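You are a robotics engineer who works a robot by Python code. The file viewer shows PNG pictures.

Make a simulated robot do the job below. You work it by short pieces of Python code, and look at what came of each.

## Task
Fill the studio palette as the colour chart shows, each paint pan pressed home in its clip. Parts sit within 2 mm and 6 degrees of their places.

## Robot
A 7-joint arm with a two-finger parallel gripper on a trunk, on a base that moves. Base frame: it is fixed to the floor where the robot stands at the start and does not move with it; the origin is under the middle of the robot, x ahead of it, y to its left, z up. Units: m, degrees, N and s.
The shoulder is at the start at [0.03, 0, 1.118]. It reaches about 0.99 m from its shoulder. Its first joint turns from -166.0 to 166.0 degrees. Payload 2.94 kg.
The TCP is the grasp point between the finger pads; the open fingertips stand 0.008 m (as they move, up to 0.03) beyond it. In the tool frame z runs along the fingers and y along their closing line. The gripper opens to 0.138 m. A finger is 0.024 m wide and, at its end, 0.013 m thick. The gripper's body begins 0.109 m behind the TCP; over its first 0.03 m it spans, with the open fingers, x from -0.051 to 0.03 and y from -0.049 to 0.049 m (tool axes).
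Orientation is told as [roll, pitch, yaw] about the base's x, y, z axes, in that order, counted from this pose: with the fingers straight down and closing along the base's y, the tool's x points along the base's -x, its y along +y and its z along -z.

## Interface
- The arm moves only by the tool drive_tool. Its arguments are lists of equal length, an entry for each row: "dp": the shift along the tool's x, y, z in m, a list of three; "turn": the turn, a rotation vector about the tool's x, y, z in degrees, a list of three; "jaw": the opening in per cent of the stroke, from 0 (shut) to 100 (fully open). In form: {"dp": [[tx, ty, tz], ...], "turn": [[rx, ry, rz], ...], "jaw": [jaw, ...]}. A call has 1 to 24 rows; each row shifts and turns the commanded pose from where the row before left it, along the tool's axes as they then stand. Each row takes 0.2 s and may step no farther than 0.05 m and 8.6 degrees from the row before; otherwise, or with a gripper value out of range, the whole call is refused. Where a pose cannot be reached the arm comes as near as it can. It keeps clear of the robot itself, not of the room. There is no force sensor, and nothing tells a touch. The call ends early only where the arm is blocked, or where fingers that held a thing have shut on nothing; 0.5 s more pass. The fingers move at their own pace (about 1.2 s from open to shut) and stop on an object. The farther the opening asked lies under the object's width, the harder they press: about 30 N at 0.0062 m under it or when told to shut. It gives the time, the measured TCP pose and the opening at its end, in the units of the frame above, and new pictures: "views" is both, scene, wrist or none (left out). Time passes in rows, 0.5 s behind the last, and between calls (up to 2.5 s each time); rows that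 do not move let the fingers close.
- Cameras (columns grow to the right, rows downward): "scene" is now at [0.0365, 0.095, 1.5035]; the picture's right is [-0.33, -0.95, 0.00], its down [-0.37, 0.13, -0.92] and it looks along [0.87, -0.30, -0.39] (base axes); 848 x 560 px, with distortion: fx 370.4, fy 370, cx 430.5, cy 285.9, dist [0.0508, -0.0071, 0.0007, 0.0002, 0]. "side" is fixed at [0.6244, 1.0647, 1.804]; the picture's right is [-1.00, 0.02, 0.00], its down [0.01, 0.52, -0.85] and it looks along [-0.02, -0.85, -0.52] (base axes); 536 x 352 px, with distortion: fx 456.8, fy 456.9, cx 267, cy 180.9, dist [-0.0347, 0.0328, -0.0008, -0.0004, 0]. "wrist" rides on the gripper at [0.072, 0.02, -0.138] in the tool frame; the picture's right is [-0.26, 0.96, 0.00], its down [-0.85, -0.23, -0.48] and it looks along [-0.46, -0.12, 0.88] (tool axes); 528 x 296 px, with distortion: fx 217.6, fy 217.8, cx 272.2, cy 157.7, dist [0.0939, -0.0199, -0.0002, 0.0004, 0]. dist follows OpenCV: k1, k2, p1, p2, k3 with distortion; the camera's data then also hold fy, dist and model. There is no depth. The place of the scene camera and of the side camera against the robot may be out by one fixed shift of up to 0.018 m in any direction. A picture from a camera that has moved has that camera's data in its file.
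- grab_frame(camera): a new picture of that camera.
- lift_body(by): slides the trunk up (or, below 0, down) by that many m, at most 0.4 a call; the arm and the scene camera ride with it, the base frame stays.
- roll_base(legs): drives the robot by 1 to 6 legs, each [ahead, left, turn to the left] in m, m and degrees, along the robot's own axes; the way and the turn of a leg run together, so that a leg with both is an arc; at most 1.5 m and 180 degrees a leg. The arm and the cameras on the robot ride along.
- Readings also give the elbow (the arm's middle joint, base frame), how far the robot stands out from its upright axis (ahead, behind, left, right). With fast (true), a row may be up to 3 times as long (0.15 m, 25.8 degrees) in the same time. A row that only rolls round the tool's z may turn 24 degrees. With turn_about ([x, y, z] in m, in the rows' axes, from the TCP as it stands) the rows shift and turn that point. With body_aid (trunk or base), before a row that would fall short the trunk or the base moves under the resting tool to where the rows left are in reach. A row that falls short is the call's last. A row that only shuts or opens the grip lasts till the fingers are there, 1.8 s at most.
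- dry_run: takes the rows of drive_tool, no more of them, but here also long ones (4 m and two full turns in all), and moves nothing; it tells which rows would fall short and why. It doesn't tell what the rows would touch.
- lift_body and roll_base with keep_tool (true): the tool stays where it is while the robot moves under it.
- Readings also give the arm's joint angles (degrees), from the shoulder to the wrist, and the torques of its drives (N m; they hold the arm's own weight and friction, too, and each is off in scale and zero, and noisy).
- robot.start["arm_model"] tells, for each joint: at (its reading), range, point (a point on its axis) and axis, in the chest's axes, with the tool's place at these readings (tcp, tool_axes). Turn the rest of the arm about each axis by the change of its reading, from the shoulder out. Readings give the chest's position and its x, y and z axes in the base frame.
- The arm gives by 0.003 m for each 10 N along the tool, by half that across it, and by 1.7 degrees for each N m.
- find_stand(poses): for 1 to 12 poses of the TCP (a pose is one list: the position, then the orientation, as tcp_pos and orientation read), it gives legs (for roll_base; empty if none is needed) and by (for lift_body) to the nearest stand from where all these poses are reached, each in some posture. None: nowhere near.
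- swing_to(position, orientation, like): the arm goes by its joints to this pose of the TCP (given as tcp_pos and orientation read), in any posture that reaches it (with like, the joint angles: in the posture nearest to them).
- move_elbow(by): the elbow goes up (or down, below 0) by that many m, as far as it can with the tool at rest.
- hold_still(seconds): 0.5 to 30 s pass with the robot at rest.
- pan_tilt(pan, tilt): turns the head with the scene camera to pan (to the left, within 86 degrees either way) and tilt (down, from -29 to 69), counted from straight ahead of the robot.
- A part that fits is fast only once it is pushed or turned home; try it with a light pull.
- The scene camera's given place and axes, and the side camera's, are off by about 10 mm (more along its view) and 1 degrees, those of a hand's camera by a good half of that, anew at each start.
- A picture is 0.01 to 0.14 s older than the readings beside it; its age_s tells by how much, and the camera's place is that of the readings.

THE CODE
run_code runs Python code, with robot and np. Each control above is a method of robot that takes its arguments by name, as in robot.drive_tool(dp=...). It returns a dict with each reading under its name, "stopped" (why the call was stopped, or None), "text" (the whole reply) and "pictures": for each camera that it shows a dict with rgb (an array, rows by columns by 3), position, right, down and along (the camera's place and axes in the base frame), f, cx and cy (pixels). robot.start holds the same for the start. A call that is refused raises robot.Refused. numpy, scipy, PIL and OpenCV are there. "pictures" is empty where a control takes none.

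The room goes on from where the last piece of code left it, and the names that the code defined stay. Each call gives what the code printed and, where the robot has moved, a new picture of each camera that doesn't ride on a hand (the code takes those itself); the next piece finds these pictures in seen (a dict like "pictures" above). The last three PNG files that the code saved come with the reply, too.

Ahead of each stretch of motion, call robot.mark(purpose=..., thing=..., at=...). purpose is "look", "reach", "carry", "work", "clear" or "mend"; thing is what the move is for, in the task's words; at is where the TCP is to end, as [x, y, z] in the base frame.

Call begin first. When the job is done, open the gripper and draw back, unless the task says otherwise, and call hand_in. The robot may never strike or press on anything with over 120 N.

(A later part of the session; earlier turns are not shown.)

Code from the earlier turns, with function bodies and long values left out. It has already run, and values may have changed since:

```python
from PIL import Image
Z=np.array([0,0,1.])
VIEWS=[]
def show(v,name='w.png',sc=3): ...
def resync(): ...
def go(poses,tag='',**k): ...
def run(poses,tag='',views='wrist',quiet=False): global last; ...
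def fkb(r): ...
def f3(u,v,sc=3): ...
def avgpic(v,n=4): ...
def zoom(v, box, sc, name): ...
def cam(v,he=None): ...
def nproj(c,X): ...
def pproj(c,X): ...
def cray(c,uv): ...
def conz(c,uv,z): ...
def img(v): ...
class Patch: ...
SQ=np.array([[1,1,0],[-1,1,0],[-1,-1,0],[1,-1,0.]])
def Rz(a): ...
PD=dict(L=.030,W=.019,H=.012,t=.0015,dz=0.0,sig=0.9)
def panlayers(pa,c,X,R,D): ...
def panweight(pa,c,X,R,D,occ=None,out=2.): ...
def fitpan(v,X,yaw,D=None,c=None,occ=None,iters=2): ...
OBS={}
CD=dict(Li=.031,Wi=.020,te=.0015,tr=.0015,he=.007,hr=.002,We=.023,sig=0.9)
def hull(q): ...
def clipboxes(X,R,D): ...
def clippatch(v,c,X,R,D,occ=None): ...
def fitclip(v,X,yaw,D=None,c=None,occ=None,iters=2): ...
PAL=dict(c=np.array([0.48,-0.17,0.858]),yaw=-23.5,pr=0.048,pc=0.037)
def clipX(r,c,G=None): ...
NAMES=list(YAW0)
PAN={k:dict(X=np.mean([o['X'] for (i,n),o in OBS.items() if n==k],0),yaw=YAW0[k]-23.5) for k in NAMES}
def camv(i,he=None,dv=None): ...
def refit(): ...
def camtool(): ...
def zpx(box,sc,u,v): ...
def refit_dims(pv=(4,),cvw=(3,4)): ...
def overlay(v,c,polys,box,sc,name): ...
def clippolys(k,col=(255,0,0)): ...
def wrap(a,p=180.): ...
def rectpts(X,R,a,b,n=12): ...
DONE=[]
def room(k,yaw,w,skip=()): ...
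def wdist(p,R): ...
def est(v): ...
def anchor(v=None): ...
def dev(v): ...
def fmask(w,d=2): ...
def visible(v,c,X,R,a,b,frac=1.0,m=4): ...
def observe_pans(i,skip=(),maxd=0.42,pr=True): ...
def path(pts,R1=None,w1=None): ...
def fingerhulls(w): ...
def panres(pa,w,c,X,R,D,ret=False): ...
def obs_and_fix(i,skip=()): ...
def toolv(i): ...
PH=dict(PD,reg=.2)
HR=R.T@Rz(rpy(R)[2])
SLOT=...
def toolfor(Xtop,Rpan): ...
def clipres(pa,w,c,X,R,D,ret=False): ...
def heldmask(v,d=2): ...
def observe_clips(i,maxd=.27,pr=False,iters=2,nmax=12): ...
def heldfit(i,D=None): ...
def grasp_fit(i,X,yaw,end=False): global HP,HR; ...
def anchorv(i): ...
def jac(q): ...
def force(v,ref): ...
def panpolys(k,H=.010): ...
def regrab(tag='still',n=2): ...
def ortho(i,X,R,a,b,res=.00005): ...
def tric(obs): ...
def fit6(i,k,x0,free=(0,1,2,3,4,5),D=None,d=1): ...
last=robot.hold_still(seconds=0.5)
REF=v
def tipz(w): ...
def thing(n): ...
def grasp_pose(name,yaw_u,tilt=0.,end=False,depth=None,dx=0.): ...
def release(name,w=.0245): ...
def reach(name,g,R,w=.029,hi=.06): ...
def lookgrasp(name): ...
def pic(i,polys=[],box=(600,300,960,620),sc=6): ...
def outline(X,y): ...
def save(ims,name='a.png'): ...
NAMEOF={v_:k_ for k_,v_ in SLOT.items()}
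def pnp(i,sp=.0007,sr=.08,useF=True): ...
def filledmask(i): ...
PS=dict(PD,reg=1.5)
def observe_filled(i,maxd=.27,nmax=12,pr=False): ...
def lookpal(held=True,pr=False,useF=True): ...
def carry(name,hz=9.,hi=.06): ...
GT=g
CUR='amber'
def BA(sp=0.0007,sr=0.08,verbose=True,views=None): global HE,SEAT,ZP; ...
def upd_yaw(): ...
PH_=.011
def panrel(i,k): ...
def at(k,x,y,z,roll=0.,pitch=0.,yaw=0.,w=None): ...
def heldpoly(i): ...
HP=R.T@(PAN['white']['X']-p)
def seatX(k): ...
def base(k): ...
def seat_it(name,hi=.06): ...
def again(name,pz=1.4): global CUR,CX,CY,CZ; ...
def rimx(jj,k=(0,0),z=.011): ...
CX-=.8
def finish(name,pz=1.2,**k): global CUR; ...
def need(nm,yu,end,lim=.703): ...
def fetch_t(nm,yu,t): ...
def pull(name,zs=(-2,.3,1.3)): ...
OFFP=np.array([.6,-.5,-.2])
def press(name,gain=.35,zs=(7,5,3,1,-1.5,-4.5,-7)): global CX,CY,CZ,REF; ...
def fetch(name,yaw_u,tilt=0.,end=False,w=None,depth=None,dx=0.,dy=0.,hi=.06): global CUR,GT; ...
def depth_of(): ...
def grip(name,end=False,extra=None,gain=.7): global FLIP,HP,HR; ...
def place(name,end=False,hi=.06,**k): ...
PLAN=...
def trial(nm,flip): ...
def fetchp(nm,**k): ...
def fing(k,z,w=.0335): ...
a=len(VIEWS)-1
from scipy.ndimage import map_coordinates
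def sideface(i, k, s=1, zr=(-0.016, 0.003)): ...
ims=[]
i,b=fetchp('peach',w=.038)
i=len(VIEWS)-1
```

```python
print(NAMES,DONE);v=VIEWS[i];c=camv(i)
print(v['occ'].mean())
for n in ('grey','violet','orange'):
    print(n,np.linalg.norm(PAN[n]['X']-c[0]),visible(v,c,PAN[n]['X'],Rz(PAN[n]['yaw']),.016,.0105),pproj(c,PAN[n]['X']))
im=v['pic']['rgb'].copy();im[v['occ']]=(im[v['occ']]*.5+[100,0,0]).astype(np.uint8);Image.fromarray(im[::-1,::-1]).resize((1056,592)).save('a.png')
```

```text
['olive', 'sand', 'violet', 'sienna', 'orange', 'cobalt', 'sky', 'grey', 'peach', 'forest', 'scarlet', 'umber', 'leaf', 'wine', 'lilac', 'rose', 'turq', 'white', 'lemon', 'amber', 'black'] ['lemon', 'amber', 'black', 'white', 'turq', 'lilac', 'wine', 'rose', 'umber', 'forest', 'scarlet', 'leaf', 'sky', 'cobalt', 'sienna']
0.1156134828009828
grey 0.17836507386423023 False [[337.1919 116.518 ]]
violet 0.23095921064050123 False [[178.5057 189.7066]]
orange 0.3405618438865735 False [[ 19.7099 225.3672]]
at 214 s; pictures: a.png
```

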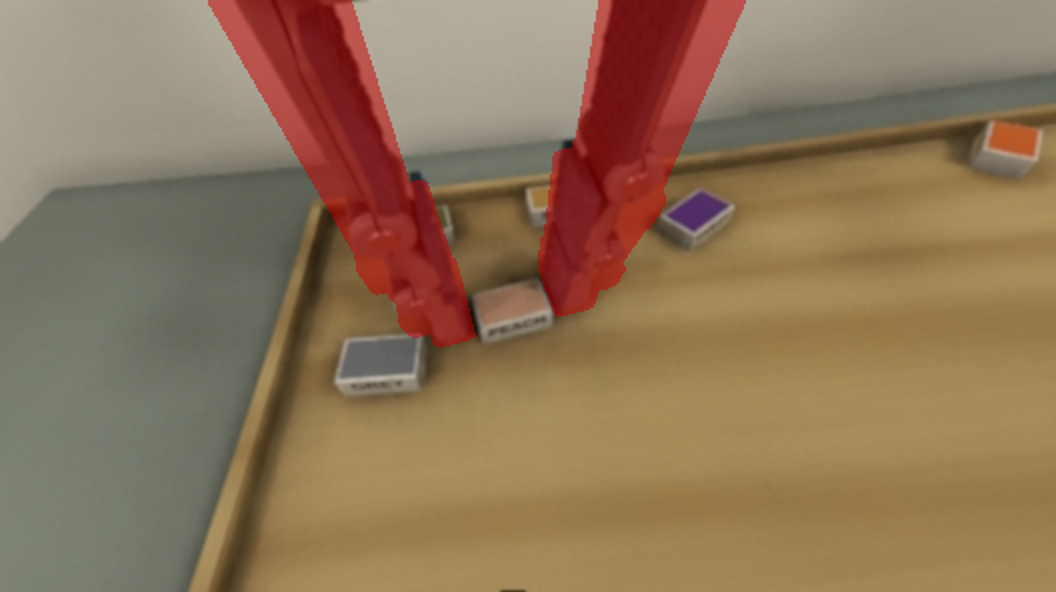

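```python
def observe_pans(i,skip=(),maxd=0.42,pr=True):
    v=VIEWS[i];v.setdefault('occ',fmask(v['w']));c=camv(i);out={}
    for k in NAMES:
        if k in DONE or k in skip: continue
        X=PAN[k]['X']
        if np.linalg.norm(X-c[0])>maxd or not visible(v,c,X,Rz(PAN[k]['yaw']),.016,.0105,frac=.8): continue
        X2,y,e=fitpan(v,X,PAN[k]['yaw'],c=c,occ=v['occ']);out[k]=dict(X=X2,yaw=y,e=e,px=pproj(c,X2)[0])
        if pr: print(k,((X2-X)*1e3)[:2].round(1),round(y-PAN[k]['yaw'],1),round(e,1))
        if e<12 and np.linalg.norm(X2-X)<.0045: OBS[i,k]=out[k]
    return out
observe_pans(i,skip=('peach',),pr=True)
i,b=lookgrasp('peach');p,R=toolv(i);print(PLAN['peach'],'target-tool',((GT-p)*1e3).round(1))
```

```text
violet [ 0.4 -0. ] -0.4 4.0
grey [0.4 0.1] 0.3 6.2
  pnp (2, 0.0) tool-cmd [-0.4 -0.9 -1.2] [-0.17 -0.16 -0.22] pan-map [-2.3  0.3  0. ] -1.3 e 8.5 in tool [ 6.4 -0.6 26.1]
(9, 13, True, 0.004, 0.004) target-tool [-0.8 -0.2  1. ]
at 214 s; pictures: none, as the robot has not moved
```

```python
def ppoly(X,y,col):
    R=Rz(y);top=X+(SQ*[.015,.0095,0])@R.T
    return [(top,col),(top-PH_*Z,col)]
save([pic(i,ppoly(PAN['peach']['X'],PAN['peach']['yaw'],(255,0,0)),box=(660,380,880,560),sc=9),pic(i,ppoly(b[0],b[1],(0,255,0)),box=(660,380,880,560),sc=9)])
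print(PH,PD,PS)
print([(j,((o['X']-PAN['peach']['X'])*1e3)[:2].round(1),round(o['e'],1)) for (j,k),o in OBS.items() if k=='peach'])
```

```text
{'L': 0.03, 'W': 0.019, 'H': 0.011, 't': 0.00135, 'dz': 0.0003, 'sig': 0.92, 'reg': 0.2} {'L': 0.03, 'W': 0.019, 'H': 0.011, 't': 0.00135, 'dz': 0.0003, 'sig': 0.92} {'L': 0.03, 'W': 0.019, 'H': 0.011, 't': 0.00135, 'dz': 0.0003, 'sig': 0.92, 'reg': 1.5}
[(4, array([-0.1, -0.2]), 3.4), (3, array([-0.7, -0.1]), 5.0), (60, array([1. , 0.1]), 3.9), (71, array([-0.2,  1.4]), 4.4), (72, array([0.4, 0.8]), 4.2), (81, array([-0.8,  0.1]), 5.1), (82, array([-0.4, -0.1]), 4.5), (101, array([1.3, 0.4]), 5.6), (102, array([1.9, 0.7]), 5.1)]
at 214 s; pictures: a.png
```

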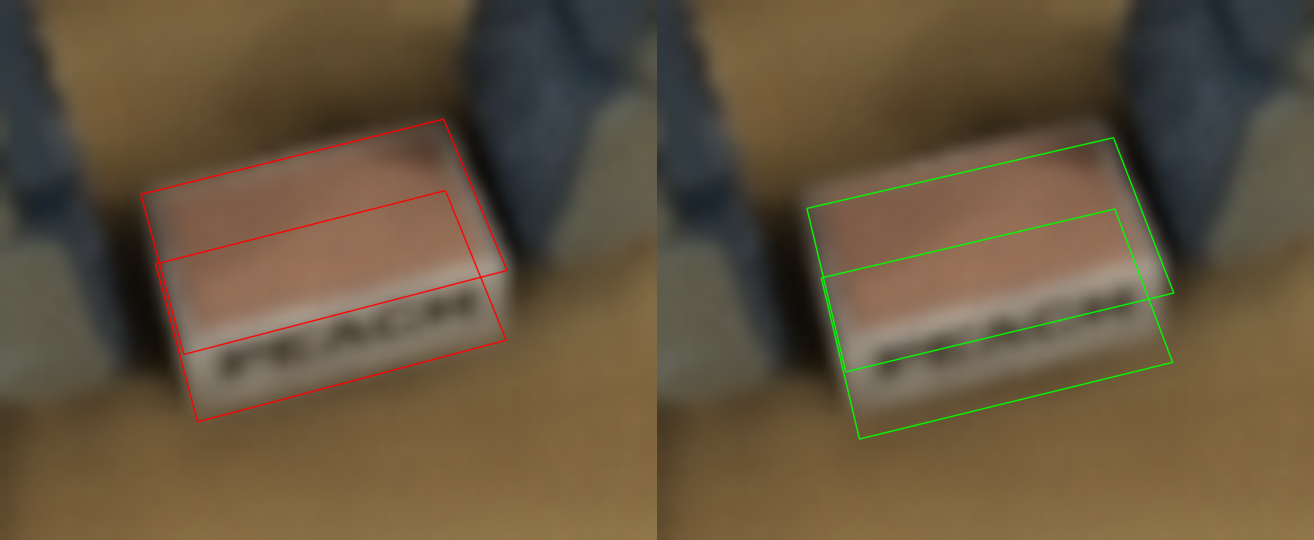

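```python
def mapgrip(name,j):
    global HP,HR
    p,R=toolv(j);yt=np.degrees(np.arctan2(R[1,1],R[0,1]));X=PAN[name]['X'].copy()
    HP=R.T@(X-p);HP[1]=0;HR=R.T@Rz(yt);print('  by map',(HP*1e3).round(2),depth_of().tolist())
VIEWS[i]['pan']=(PAN['peach']['X'].copy(),PAN['peach']['yaw'],5.)
j=grip('peach',end=True);FLIP=0.;BX=(660,380,880,560)
A=pic(j,heldpoly(j),box=BX,sc=9);HPf=HP.copy();mapgrip('peach',j)
save([A,pic(j,heldpoly(j),box=BX,sc=9)])
```

```text
grip w 0.0302 (3, 0.1) corr [-0.5  0.1  0.7] 2 [  0.04 -24.19  -0.25  -7.56  -0.03  -0.63   0.03] tool-cmd [-0.3 -1.5 -0.7] tool-read [-0.7 -1.6 -0.3]
  in hand [ 2.92 -0.16 28.17] yaw off -2.9 e 6.7 moved 1.34
  tip corners in pan frame [[-0.0, 8.4, -3.9], [0.0, -14.9, 1.6]]
  by map [ 4.22  0.   27.86] [[-0.0, 7.1, -3.9], [0.0, -16.3, 1.6]]
at 215 s; pictures: scene, side, a.png
```

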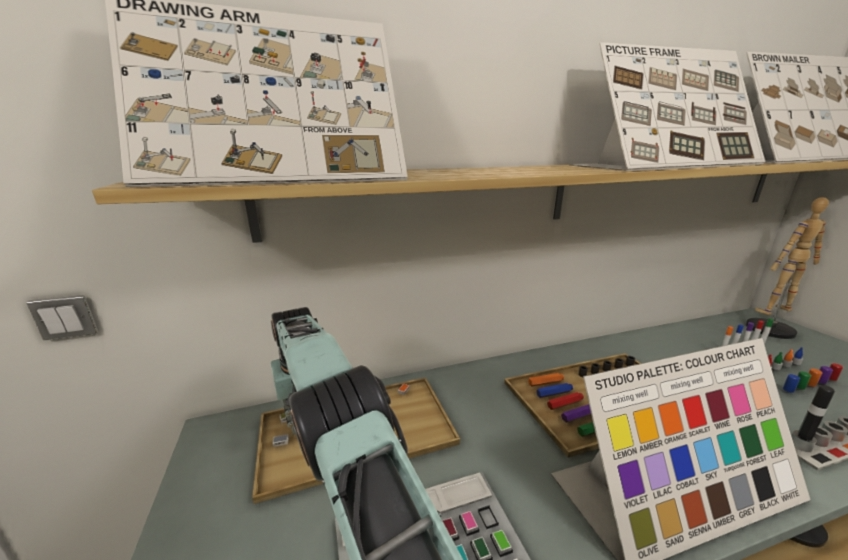

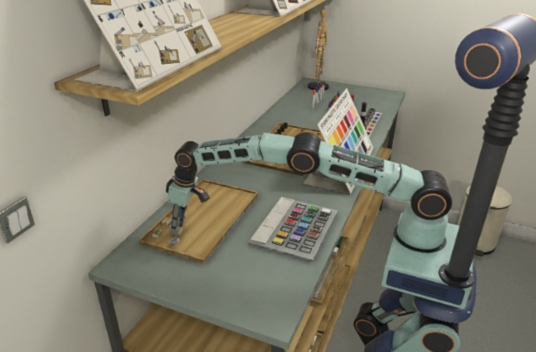

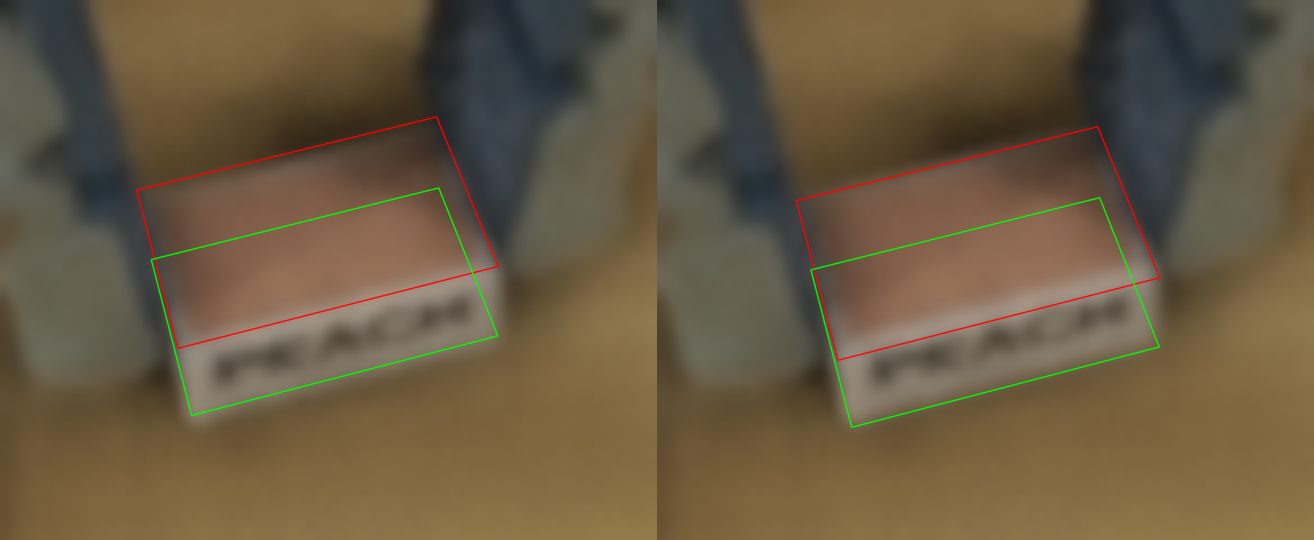

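```python
a=len(VIEWS)-1;b=carry('peach');save([pic(a,heldpoly(a),sc=5),pic(b,heldpoly(b),sc=5)]);show(VIEWS[b],sc=2)
```

```text
Traceback (most recent call last):
  File "code106", line 1, in <module>
    a=len(VIEWS)-1;b=carry('peach');save([pic(a,heldpoly(a),sc=5),pic(b,heldpoly(b),sc=5)]);show(VIEWS[b],sc=2)
                     ~~~~~^^^^^^^^^
  File "code61", line 53, in carry
    v=go(ps,'hover '+name,quiet=True);avgpic(v,2);i,n=lookpal(pr=len(FILLED)<3);e,er=panrel(i,k);h=heldfit(i)
                                                      ~~~~~~~^^^^^^^^^^^^^^^^^^
  File "code61", line 29, in lookpal
    i=len(VIEWS)-1;v=VIEWS[i];m=fmask(v['w'])|(heldmask(v) if held else False)
                                               ~~~~~~~~^^^
  File "code25", line 13, in heldmask
    m=np.zeros((296,528),np.uint8);B=HP+(BX*[.031,.02,.0105]-[0,0,.01])@HR.T
                                         ~~^~~~~~~~~~~~~~~~~
TypeError: can't multiply sequence by non-int of type 'list'
at 218 s; pictures: scene, side
```

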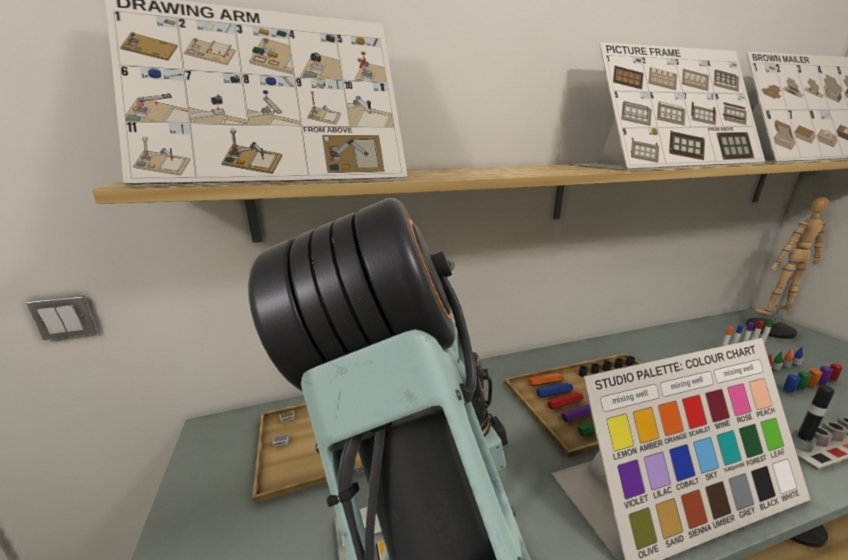

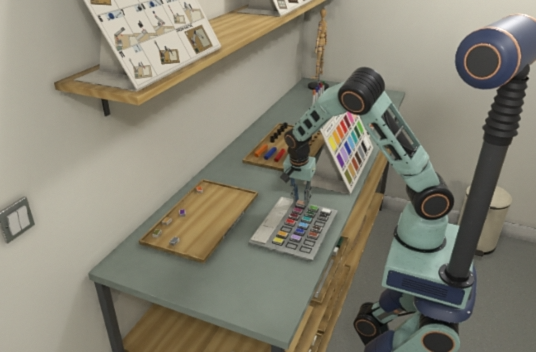

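```python
import linecache,re
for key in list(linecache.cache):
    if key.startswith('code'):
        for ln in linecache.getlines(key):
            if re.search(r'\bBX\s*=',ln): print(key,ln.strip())
# names that my helpers read as globals
used=set()
for nme,fn in list(globals().items()):
    co=getattr(getattr(fn,'__wrapped__',fn),'__code__',None)
    if co is not None and co.co_filename.startswith('code'):
        st=[co]
        while st:
            cc=st.pop();used|={x for x in cc.co_names if x in globals() and not callable(globals()[x])};st+=[x for x in cc.co_consts if hasattr(x,'co_names')]
print(sorted(used))
```

```text
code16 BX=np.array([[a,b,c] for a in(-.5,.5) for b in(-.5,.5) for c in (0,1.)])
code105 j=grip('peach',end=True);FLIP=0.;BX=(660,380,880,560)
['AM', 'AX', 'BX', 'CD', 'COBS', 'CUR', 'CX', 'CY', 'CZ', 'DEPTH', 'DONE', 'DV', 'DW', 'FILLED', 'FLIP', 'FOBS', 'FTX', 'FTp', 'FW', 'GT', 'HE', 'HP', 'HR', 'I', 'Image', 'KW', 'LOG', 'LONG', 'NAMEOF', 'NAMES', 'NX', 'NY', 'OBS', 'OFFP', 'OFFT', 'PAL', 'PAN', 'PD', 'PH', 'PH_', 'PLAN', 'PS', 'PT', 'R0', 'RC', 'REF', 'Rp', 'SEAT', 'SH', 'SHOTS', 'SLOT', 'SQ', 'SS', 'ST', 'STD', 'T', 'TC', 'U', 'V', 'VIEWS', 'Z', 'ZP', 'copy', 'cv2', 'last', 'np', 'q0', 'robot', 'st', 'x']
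at 218 s; pictures: none, as the robot has not moved
```

```python
BX=np.array([[a,b,c] for a in(-.5,.5) for b in(-.5,.5) for c in (0,1.)]);ZB=(660,380,880,560)
st=robot.start
import dis
for nme,fn in list(globals().items()):
    co=getattr(getattr(fn,'__wrapped__',fn),'__code__',None)
    if co is not None and co.co_filename.startswith('code'):
        stack_=[co];gl=set()
        while stack_:
            cc=stack_.pop();gl|={q_.argval for q_ in dis.get_instructions(cc) if q_.opname=='LOAD_GLOBAL'};stack_+=[q_ for q_ in cc.co_consts if hasattr(q_,'co_names')]
        if gl&{'I','Rp','st','x','BX'}: print(nme,gl&{'I','Rp','st','x','BX'})
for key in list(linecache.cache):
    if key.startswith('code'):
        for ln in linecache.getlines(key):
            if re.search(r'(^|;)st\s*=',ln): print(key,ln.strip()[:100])
def measure(name,hz=9.):
    k=SLOT[name];v=VIEWS[-1];i,n=lookpal();e,er=panrel(i,k);h=heldfit(i)
    v['off']=e-(np.array([0,0,hz])-OFFP);v['er']=er;v['held']=h
    print('  hover w',v['w'],n,e,er,'off',v['off'].round(2),'held',(h[0]*1e3).round(2),round(h[1],1),round(h[2],1));return i
b=measure('peach');save([pic(b-1,heldpoly(b-1),sc=5),pic(b,heldpoly(b)+clippolys() if False else heldpoly(b),sc=5)]);show(VIEWS[b],sc=2)
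```

```text
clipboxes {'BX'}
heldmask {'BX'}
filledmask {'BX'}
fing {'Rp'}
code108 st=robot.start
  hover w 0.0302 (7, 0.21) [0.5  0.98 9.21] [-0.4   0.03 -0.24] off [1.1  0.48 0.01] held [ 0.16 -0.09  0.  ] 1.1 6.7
at 218 s; pictures: a.png, w.png
```

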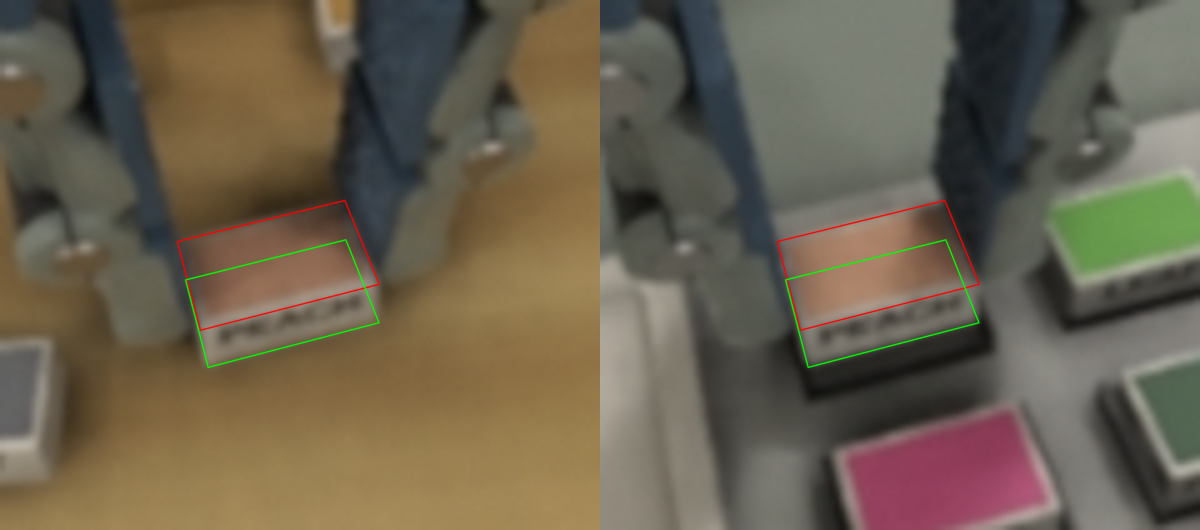

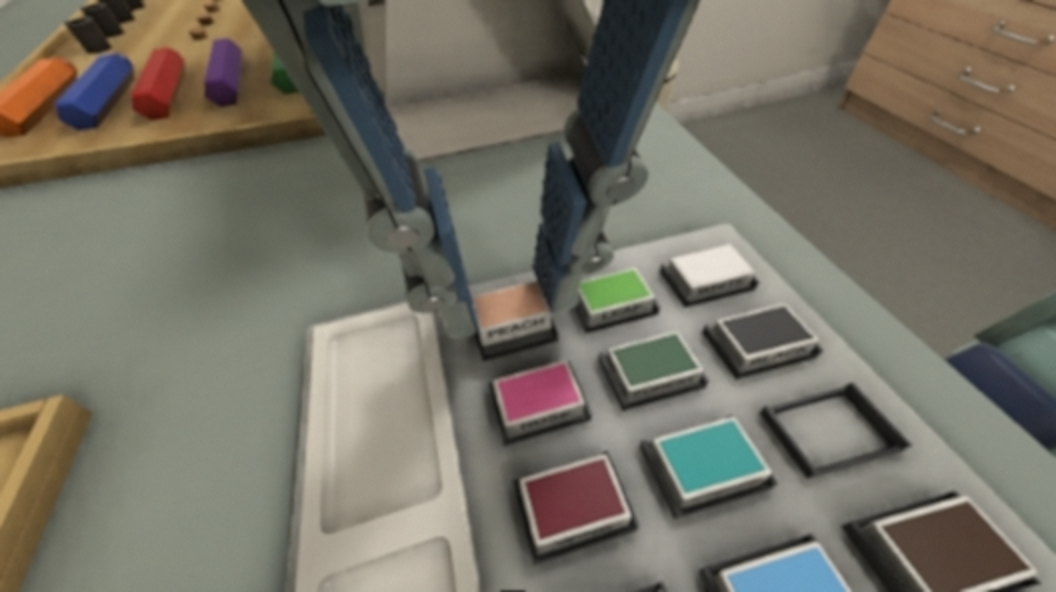

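```python
Rp=Rz(PAL['yaw']);k=(0,6)
def ray_(i,x,y,sc):
    c=camv(i);px=np.array([[527-((x+.5)/sc-.5),295-((y+.5)/sc-.5)]]);d=cray(c,px)[0];return c[0],d/np.linalg.norm(d)
def tri_(rs):
    A=sum(np.eye(3)-np.outer(d,d) for o,d in rs);bb=sum((np.eye(3)-np.outer(d,d))@o for o,d in rs);return np.linalg.solve(A,bb)
for a1,a2 in(((507,301),(407,303)),((376,322),(311,327))):
    X=tri_([ray_(121,*a1,3),ray_(b,*a2,2)]);print((Rp.T@(X-base(k))*1e3).round(1))
o,d=ray_(b,441,350,2)
for h in(.004,.006,.008,.01):
    X=o+d*(base(k)[2]+h-o[2])/d[2];print(h,(Rp.T@(X-base(k))*1e3).round(1))
```

```text
[ 40.9 -33.9  -1.4]
[ 86.2 -26.2   5.6]
0.004 [33.1  3.3  4. ]
0.006 [32.9  4.6  6. ]
0.008 [32.7  6.   8. ]
0.01 [32.6  7.4 10. ]
at 218 s; pictures: none, as the robot has not moved
```

```python
def report(d):
    for j in (d-2,d-1,d):
        v=VIEWS[j];print(j,v.get('tag').ljust(16),'read-cmd',((v['p']-v['cp'])*1e3).round(2),'tool-cmd',((toolv(j)[0]-v['cp'])*1e3).round(2))
    save([pic(j,heldpoly(j) if j<d else [],sc=4) for j in (d-2,d-1,d)])
VIEWS[-1]['off']=VIEWS[-1]['off']+np.array([.2,.2,0])
try: d=finish('peach',gain=.75,pz=1.15)
finally: report(len(VIEWS)-1)
```

```text
press (7, 0.24) [0.18 0.49 1.1 ] [-0.33 -0.08 -0.18] [-4.4  2.8 19.4] 6.48 cmd [-1.12 -0.54  0.04]
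138 grip peach       read-cmd [ 0.39  0.11 -0.45] tool-cmd [-0.3  -1.49 -0.74]
139 hover peach      read-cmd [ 0.64  1.81 -0.77] tool-cmd [ 1.33  0.23 -0.01]
140 press peach      read-cmd [-0.26  0.45  6.99] tool-cmd [1.65 0.64 8.05]
Traceback (most recent call last):
  File "code110", line 6, in <module>
    try: d=finish('peach',gain=.75,pz=1.15)
           ~~~~~~^^^^^^^^^^^^^^^^^^^^^^^^^^
  File "code77", line 5, in finish
    assert e[2]<1.0,'not down'
           ^^^^^^^^
AssertionError: not down
at 220 s; pictures: scene, side, a.png
```

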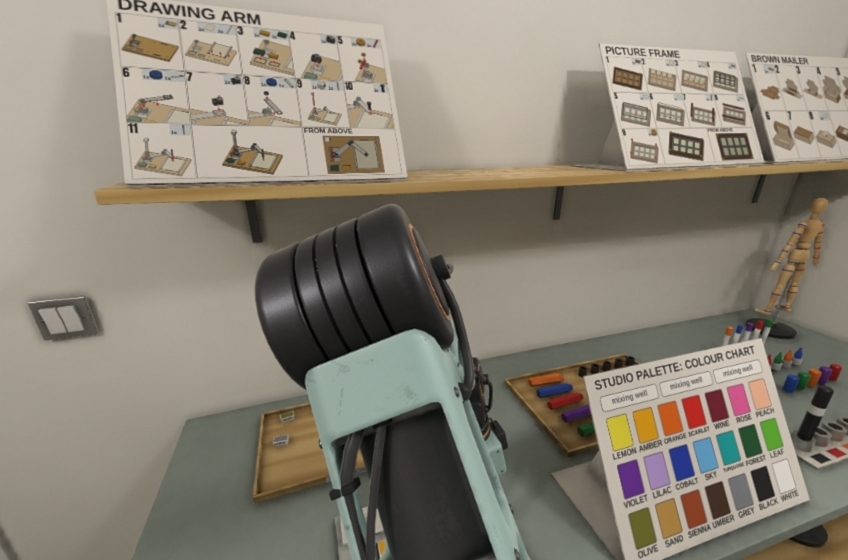

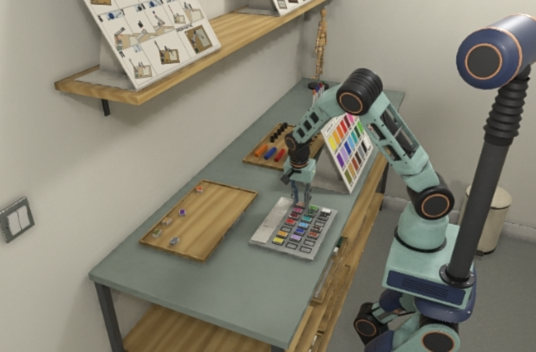

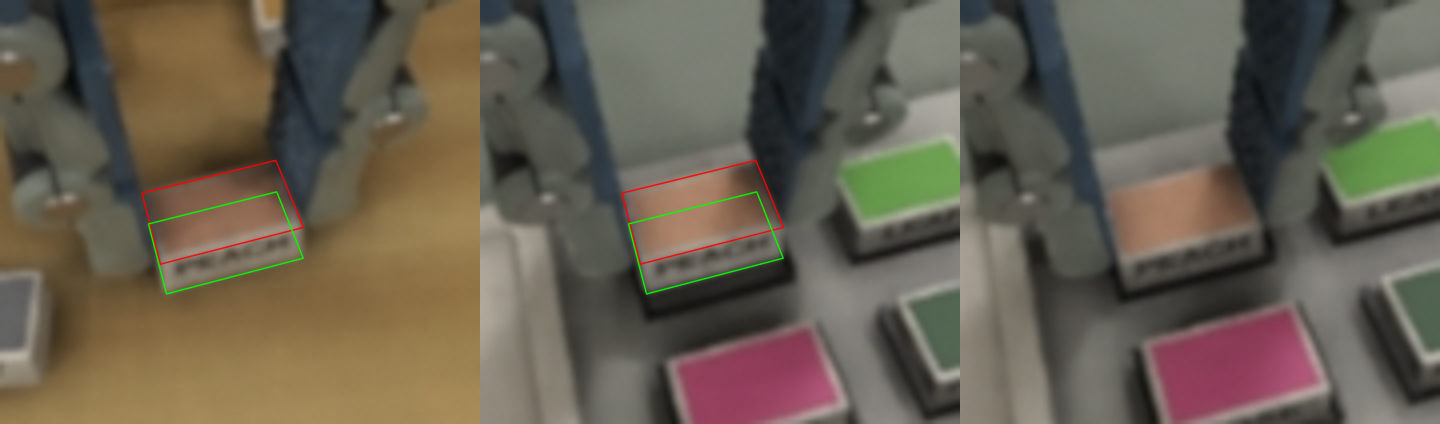

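```python
d=pull('peach',zs=(-2,.3,1.2));report(d)
```

```text
pull (7, 0.24) [0.14 0.2  1.87] [-0.4   0.2  -0.21] [-2.3  0.4 -1. ] 6.23
139 hover peach      read-cmd [ 0.64  1.81 -0.77] tool-cmd [ 1.33  0.23 -0.01]
140 press peach      read-cmd [-0.26  0.45  6.99] tool-cmd [1.65 0.64 8.05]
141 pull peach       read-cmd [-0.06  0.65 -0.27] tool-cmd [ 1.7   0.35 -0.44]
at 221 s; pictures: scene, side, a.png
```

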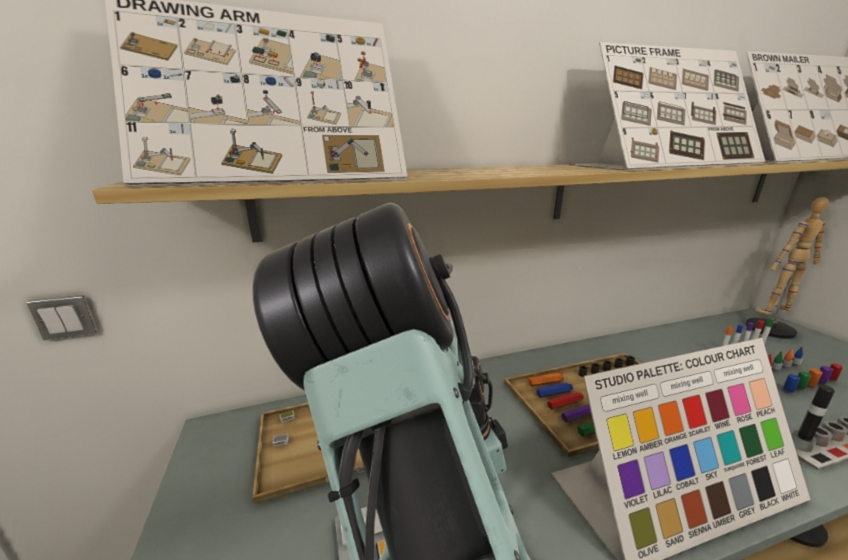

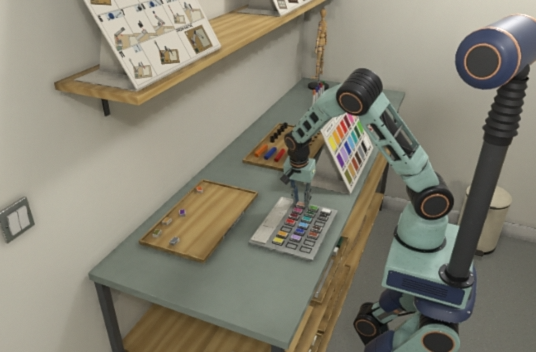

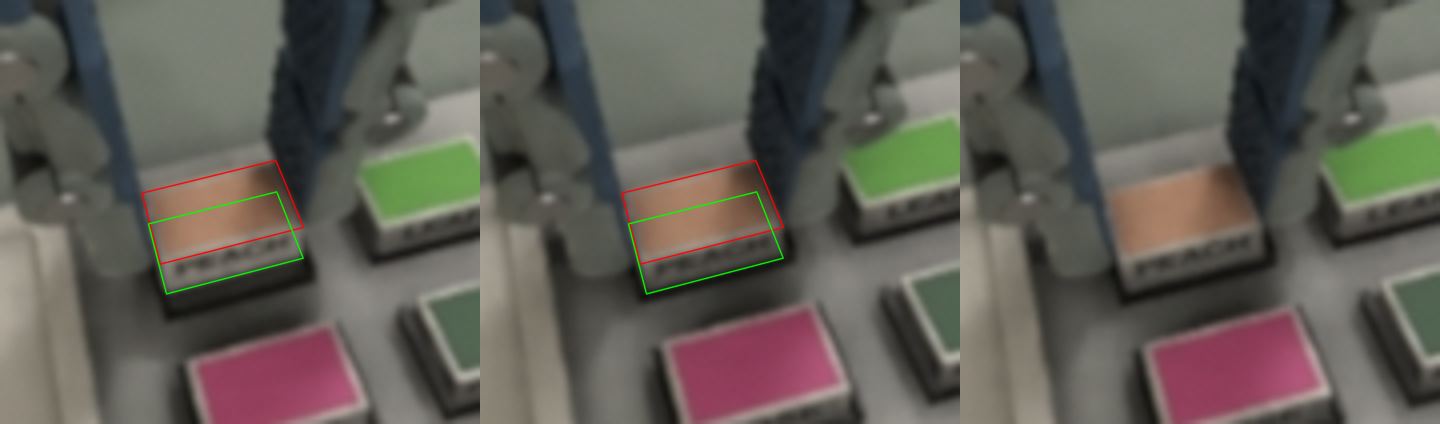

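```python
def sideclip(i,k,zr=(-.016,.003)):
    v=VIEWS[i];c=camv(i);Rp=Rz(PAL['yaw']);O=base(k)+PH_*Z
    xs=np.linspace(-.019,.019,380);zs=np.linspace(zr[1],zr[0],190);sg=np.sign(((c[0]-O)@Rp)[1])
    G=np.array([[x,sg*.0095,z] for z in zs for x in xs]);q=pproj(c,O+G@Rp.T);im=img(v)
    return np.stack([map_coordinates(im[...,ch],[q[:,1],q[:,0]],order=3) for ch in range(3)],-1).reshape(190,380,3)
ims=[]
for nm,J in [('hand139',sideface(139,k)[0]),('hand140',sideface(140,k)[0]),('hand141',sideface(141,k)[0]),('clip140',sideclip(140,(0,6))),('leaf',sideclip(140,(1,6))),('rose',sideclip(140,(0,5)))]:
    ims.append(np.clip(J*1.5,0,255).astype(np.uint8));print(nm.ljust(8),np.round(J[::10,60:320].mean((1,2))).astype(int))
Image.fromarray(np.vstack([np.hstack(ims[:3]),np.hstack(ims[3:])])).resize((1520,507)).save('a.png')
print(CD)
```

```text
hand139  [128 135 137 126 108  91  84  85  93 103 111 111 102  84  62  46  39  38  39]
hand140  [121 127 125 111  89  71  63  61  64  69  72  70  61  46  31  21  23  32  43]
hand141  [122 128 127 113  92  74  66  65  68  73  76  75  68  55  39  26  20  22  31]
clip140  [123 128 123 105  83  68  62  62  65  71  72  68  57  41  27  21  25  36  46]
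leaf     [131 148 155 141 114  90  76  70  68  68  69  67  57  43  30  29  43  66  86]
rose     [139 149 146 131 108  86  73  67  66  68  70  69  63  52  39  29  24  28  37]
{'Li': 0.0311, 'Wi': 0.0207, 'te': 0.0014, 'tr': 0.001, 'he': 0.0054, 'hr': 0.0018, 'We': 0.0228, 'sig': 0.92}
at 221 s; pictures: a.png
```

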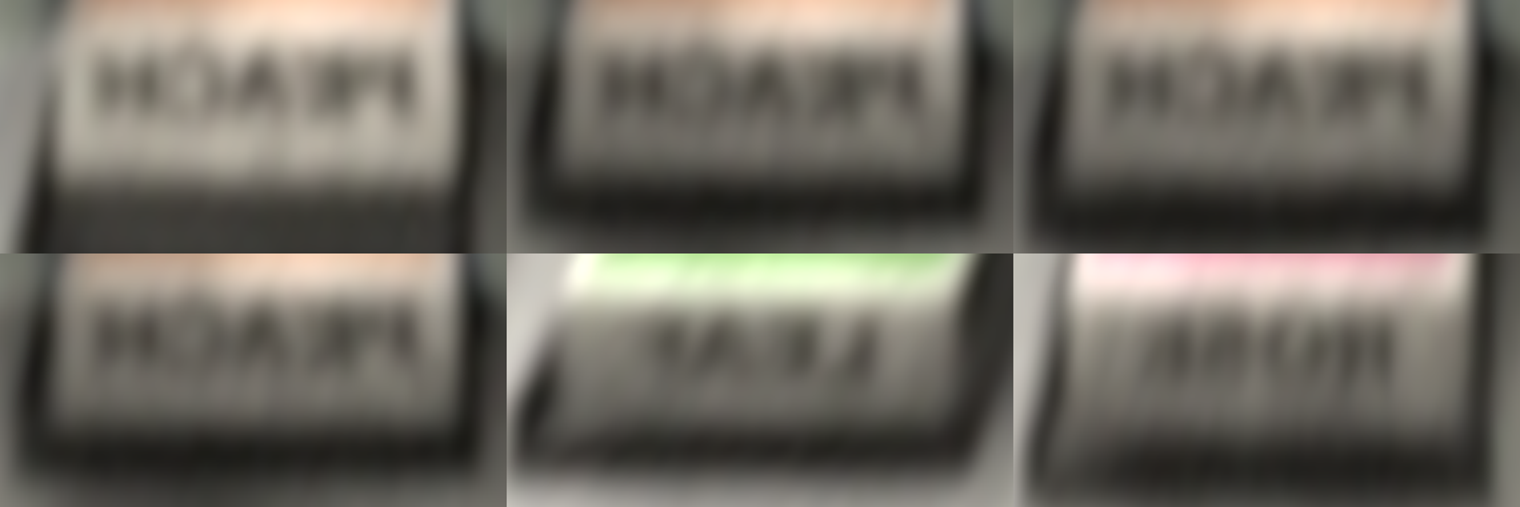

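```python
def again2(name,dx=0.,dy=0.,dz=0.,pz=1.15,zmax=.9):
    global CX,CY,CZ,CUR
    k=SLOT[name];CX+=dx;CY+=dy;CZ+=dz
    robot.mark(purpose='mend',thing=thing(name),at=list(at(k,0,0,0)[0]))
    v=go([at(k,CX,CY,z+CZ) for z in(7,16,24,18,11,7.5,5,3,1,-1.5,-4.5,-7)],'re-press '+name,quiet=True);avgpic(v,2);i,n=lookpal();e,er=panrel(i,k);v['e']=e
    print('  re-press',n,e,er,force(v,REF),np.round([CX,CY,CZ],2));assert e[2]<zmax,'not down'
    robot.mark(purpose='work',thing=thing(name),at=list(at(k,0,0,0)[0]))
    d=pull(name,zs=(-2,.3,pz));assert VIEWS[d]['e'][2]-e[2]<.4,'came free'
    CUR=name;print(name,'holds; t',last['time_s']);return d
try: d=again2('peach',dx=-.2,dy=-.8,dz=-.3)
finally: report(len(VIEWS)-1)
```

```text
re-press (7, 0.24) [ 0.15 -0.32  0.95] [-0.36 -0.04 -0.17] [-3.1  0.1 20. ] [-1.32 -1.34 -0.26]
140 press peach      read-cmd [-0.26  0.45  6.99] tool-cmd [1.65 0.64 8.05]
141 pull peach       read-cmd [-0.06  0.65 -0.27] tool-cmd [ 1.7   0.35 -0.44]
142 re-press peach   read-cmd [-0.76  0.    7.79] tool-cmd [1.84 0.57 8.19]
Traceback (most recent call last):
  File "code113", line 10, in <module>
    try: d=again2('peach',dx=-.2,dy=-.8,dz=-.3)
           ~~~~~~^^^^^^^^^^^^^^^^^^^^^^^^^^^^^^
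  File "code113", line 6, in again2
    print('  re-press',n,e,er,force(v,REF),np.round([CX,CY,CZ],2));assert e[2]<zmax,'not down'
                                                                          ^^^^^^^^^
AssertionError: not down
at 223 s; pictures: scene, side, a.png
```

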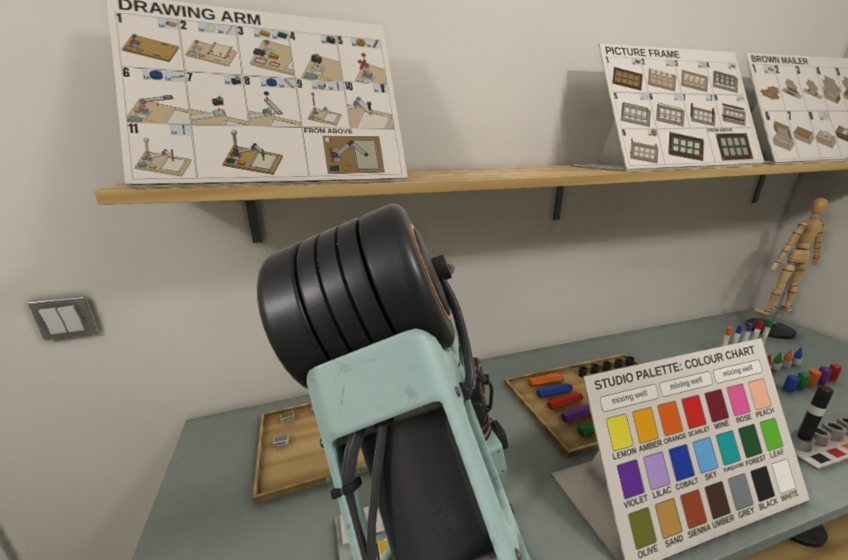

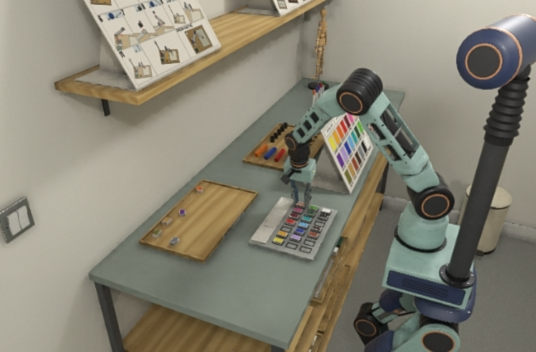

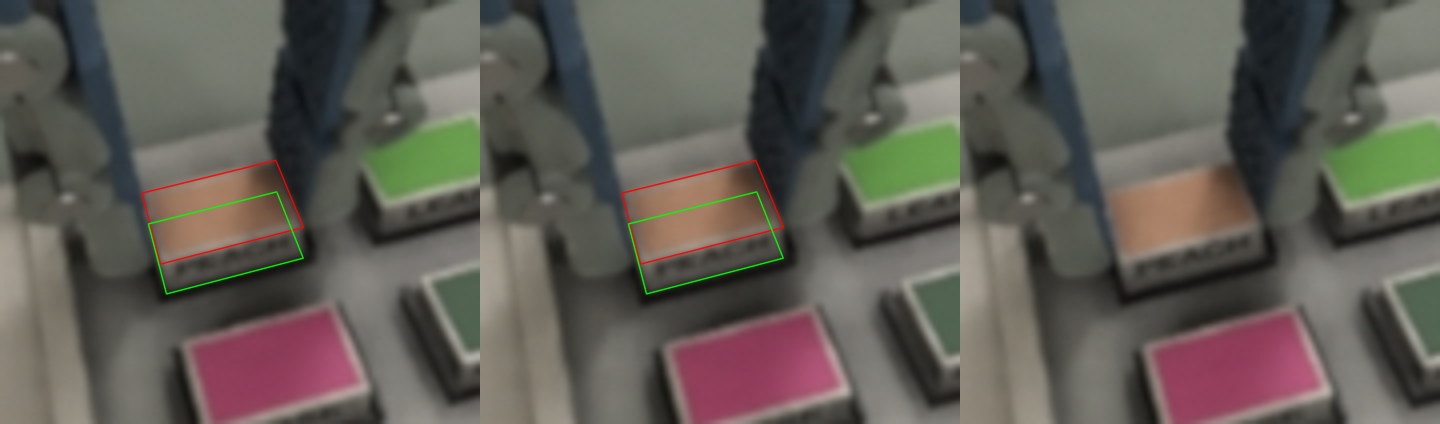

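```python
avgpic(VIEWS[-1],8)
for nm,J in [('hand142',sideface(142,k)[0]),('clip142',sideclip(142,(0,6))),('leaf',sideclip(142,(1,6))),('rose',sideclip(142,(0,5))),('sienna',sideclip(135,(2,2))),('umber',sideclip(123,(2,3))),('sky',sideclip(123,(1,3))),('scarlet',sideclip(123,(0,3)))]:
    print(nm.ljust(8),np.round(J[::10,60:320].mean((1,2))).astype(int))
Z2=(600,340,960,600)
def bright(J,g=1.5): return (255*np.clip(J/255*g,0,1)**.8).astype(np.uint8)
Image.fromarray(np.vstack([np.hstack([bright(pic(j,box=Z2,sc=6)) for j in r]) for r in((139,142),(123,135))])).save('a.png')
```

```text
hand142  [126 132 130 115  92  74  64  62  63  68  72  71  65  53  39  27  21  24  34]
clip142  [133 128 110  87  70  63  62  65  70  72  69  61  48  34  24  21  28  40  52]
leaf     [137 155 163 149 121  95  80  74  72  72  73  70  60  45  31  30  45  69  90]
rose     [141 152 150 134 111  90  76  69  69  70  73  72  67  56  43  31  25  28  37]
sienna   [ 88 114 133 128 106  85  73  70  74  82  86  80  62  40  23  25  44  64  76]
umber    [103 133 159 156 127  96  78  72  73  81  88  85  71  48  30  32  57  86 107]
sky      [120 131 143 142 124 104  93  88  86  86  87  82  68  47  29  26  40  61  76]
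scarlet  [ 96 123 149 150 130 104  85  76  76  82  86  81  67  45  27  24  38  59  75]
at 223 s; pictures: a.png
```

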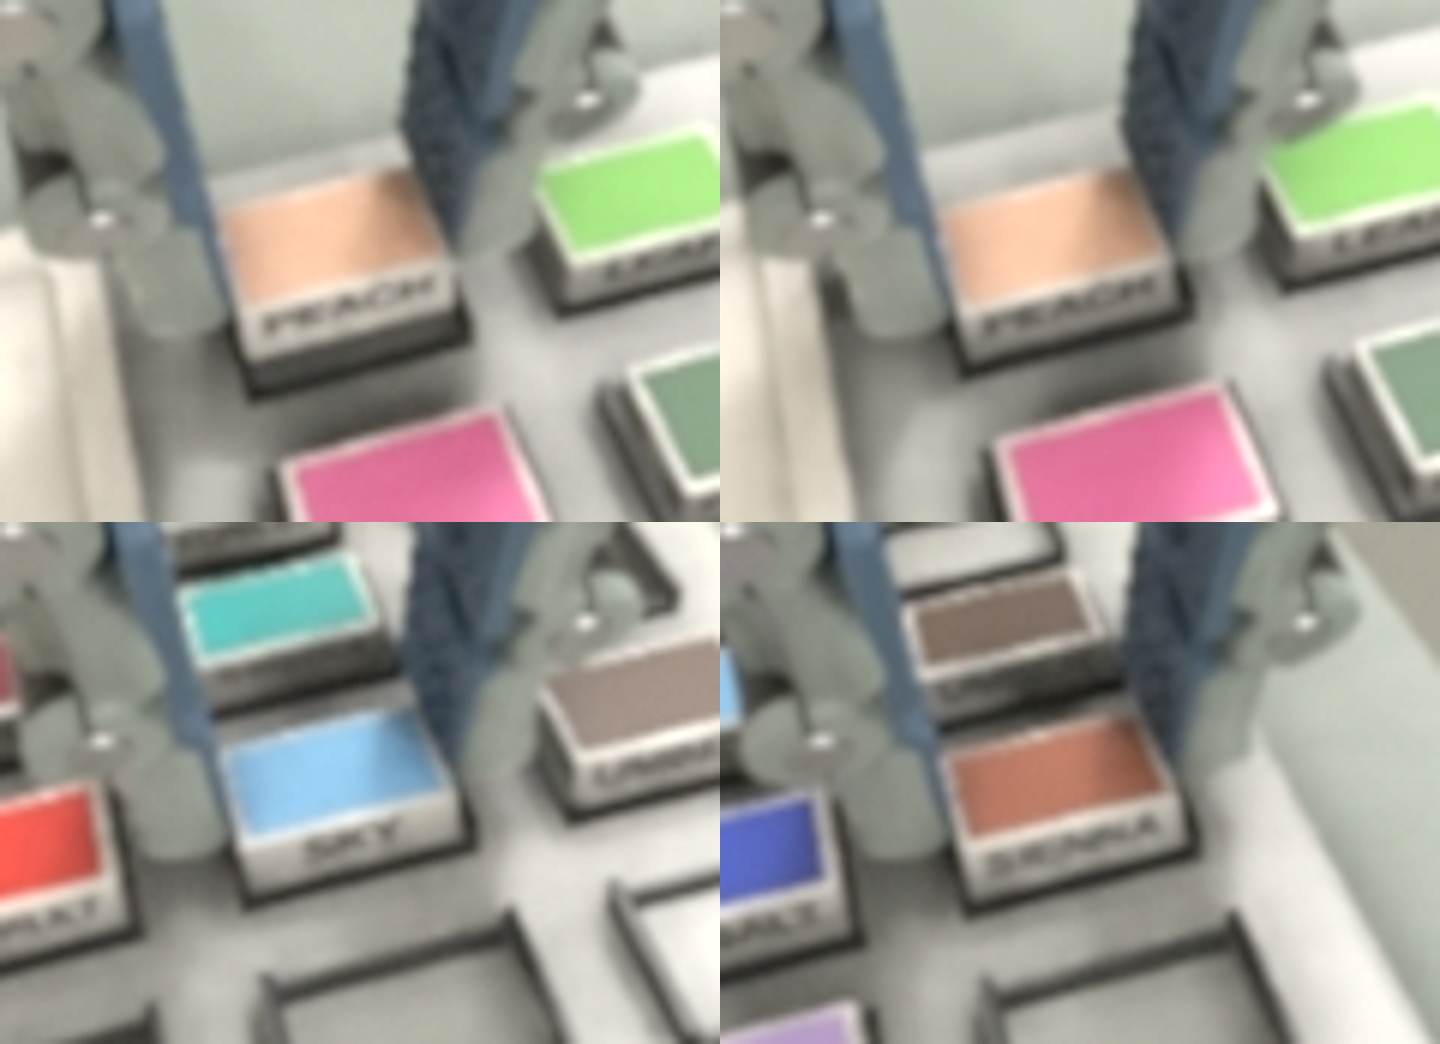

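```python
def topprof(i,k,xr=(-.008,.008)):
    v=VIEWS[i];c=camv(i);Rp=Rz(PAL['yaw']);O=seatX(k)-.0003*Z
    xs=np.linspace(*xr,30);ys=np.linspace(-.013,.013,261)
    G=np.array([[x,y,0] for y in ys for x in xs]);q=pproj(c,O+G@Rp.T);im=img(v)
    J=np.stack([map_coordinates(im[...,ch],[q[:,1],q[:,0]],order=3) for ch in range(3)],-1).reshape(len(ys),-1,3).mean(1)
    ch=J-J.mean(1,keepdims=True);u=ch[110:150].mean(0);s=ch@u/(u@u);out=[]
    for sl,rf in((slice(0,131),slice(85,105)),(slice(260,129,-1),slice(156,176))):
        a=s[sl];y=ys[sl];hi=s[rf].mean();lo=a[:12].mean();t=(hi+lo)/2;n=np.argmax(a>t);out.append(np.interp(t,a[n-1:n+1],y[n-1:n+1])*1e3)
    cc=Rp.T@(c[0]-O)
    return np.round([out[0],out[1],np.mean(out),cc[1]/cc[2]],2)
for j,ks in((139,[(0,6),(1,6),(0,5),(1,5),(0,4)]),(140,[(0,6),(1,6),(0,5),(1,5),(0,4)]),(141,[(0,6),(1,6),(0,5)]),(142,[(0,6),(1,6),(0,5)]),(122,[(1,3),(1,4),(0,3),(2,3)]),(123,[(1,3)]),(134,[(2,2),(1,2),(2,3)]),(135,[(2,2)])):
    for kk in ks: print(j,NAMEOF[kk],topprof(j,kk))
```

```text
139 peach [-12.45   4.75  -3.85   0.73]
139 leaf [-8.56  7.61 -0.47  0.73]
139 rose [-8.63  7.95 -0.34  0.49]
139 forest [-8.47  7.61 -0.43  0.49]
139 wine [-8.28  8.04 -0.12  0.25]
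140 peach [-9.57  7.51 -1.03  0.77]
140 leaf [-7.93  7.61 -0.16  0.77]
140 rose [-8.68  7.93 -0.38  0.51]
140 forest [-8.39  7.67 -0.36  0.51]
140 wine [-8.31  8.05 -0.13  0.26]
141 peach [-10.33   6.73  -1.8    0.76]
141 leaf [-8.39  7.58 -0.41  0.76]
141 rose [-8.72  7.9  -0.41  0.51]
142 peach [-10.15   6.85  -1.65   0.76]
142 leaf [-8.24  7.66 -0.29  0.76]
142 rose [-8.63  7.95 -0.34  0.51]
122 sky [-8.53  7.78 -0.38  0.9 ]
122 turq [-8.57  7.15 -0.71  1.17]
122 scarlet [-8.68  7.56 -0.56  0.9 ]
122 umber [-8.89  9.03  0.07  0.9 ]
123 sky [-8.64  7.65 -0.49  0.9 ]
134 sienna [-9.16  7.38 -0.89  0.98]
134 cobalt [-8.76  6.91 -0.93  0.98]
134 umber [-9.5   8.43 -0.53  1.27]
135 sienna [-9.33  7.19 -1.07  0.98]
at 223 s; pictures: none, as the robot has not moved
```

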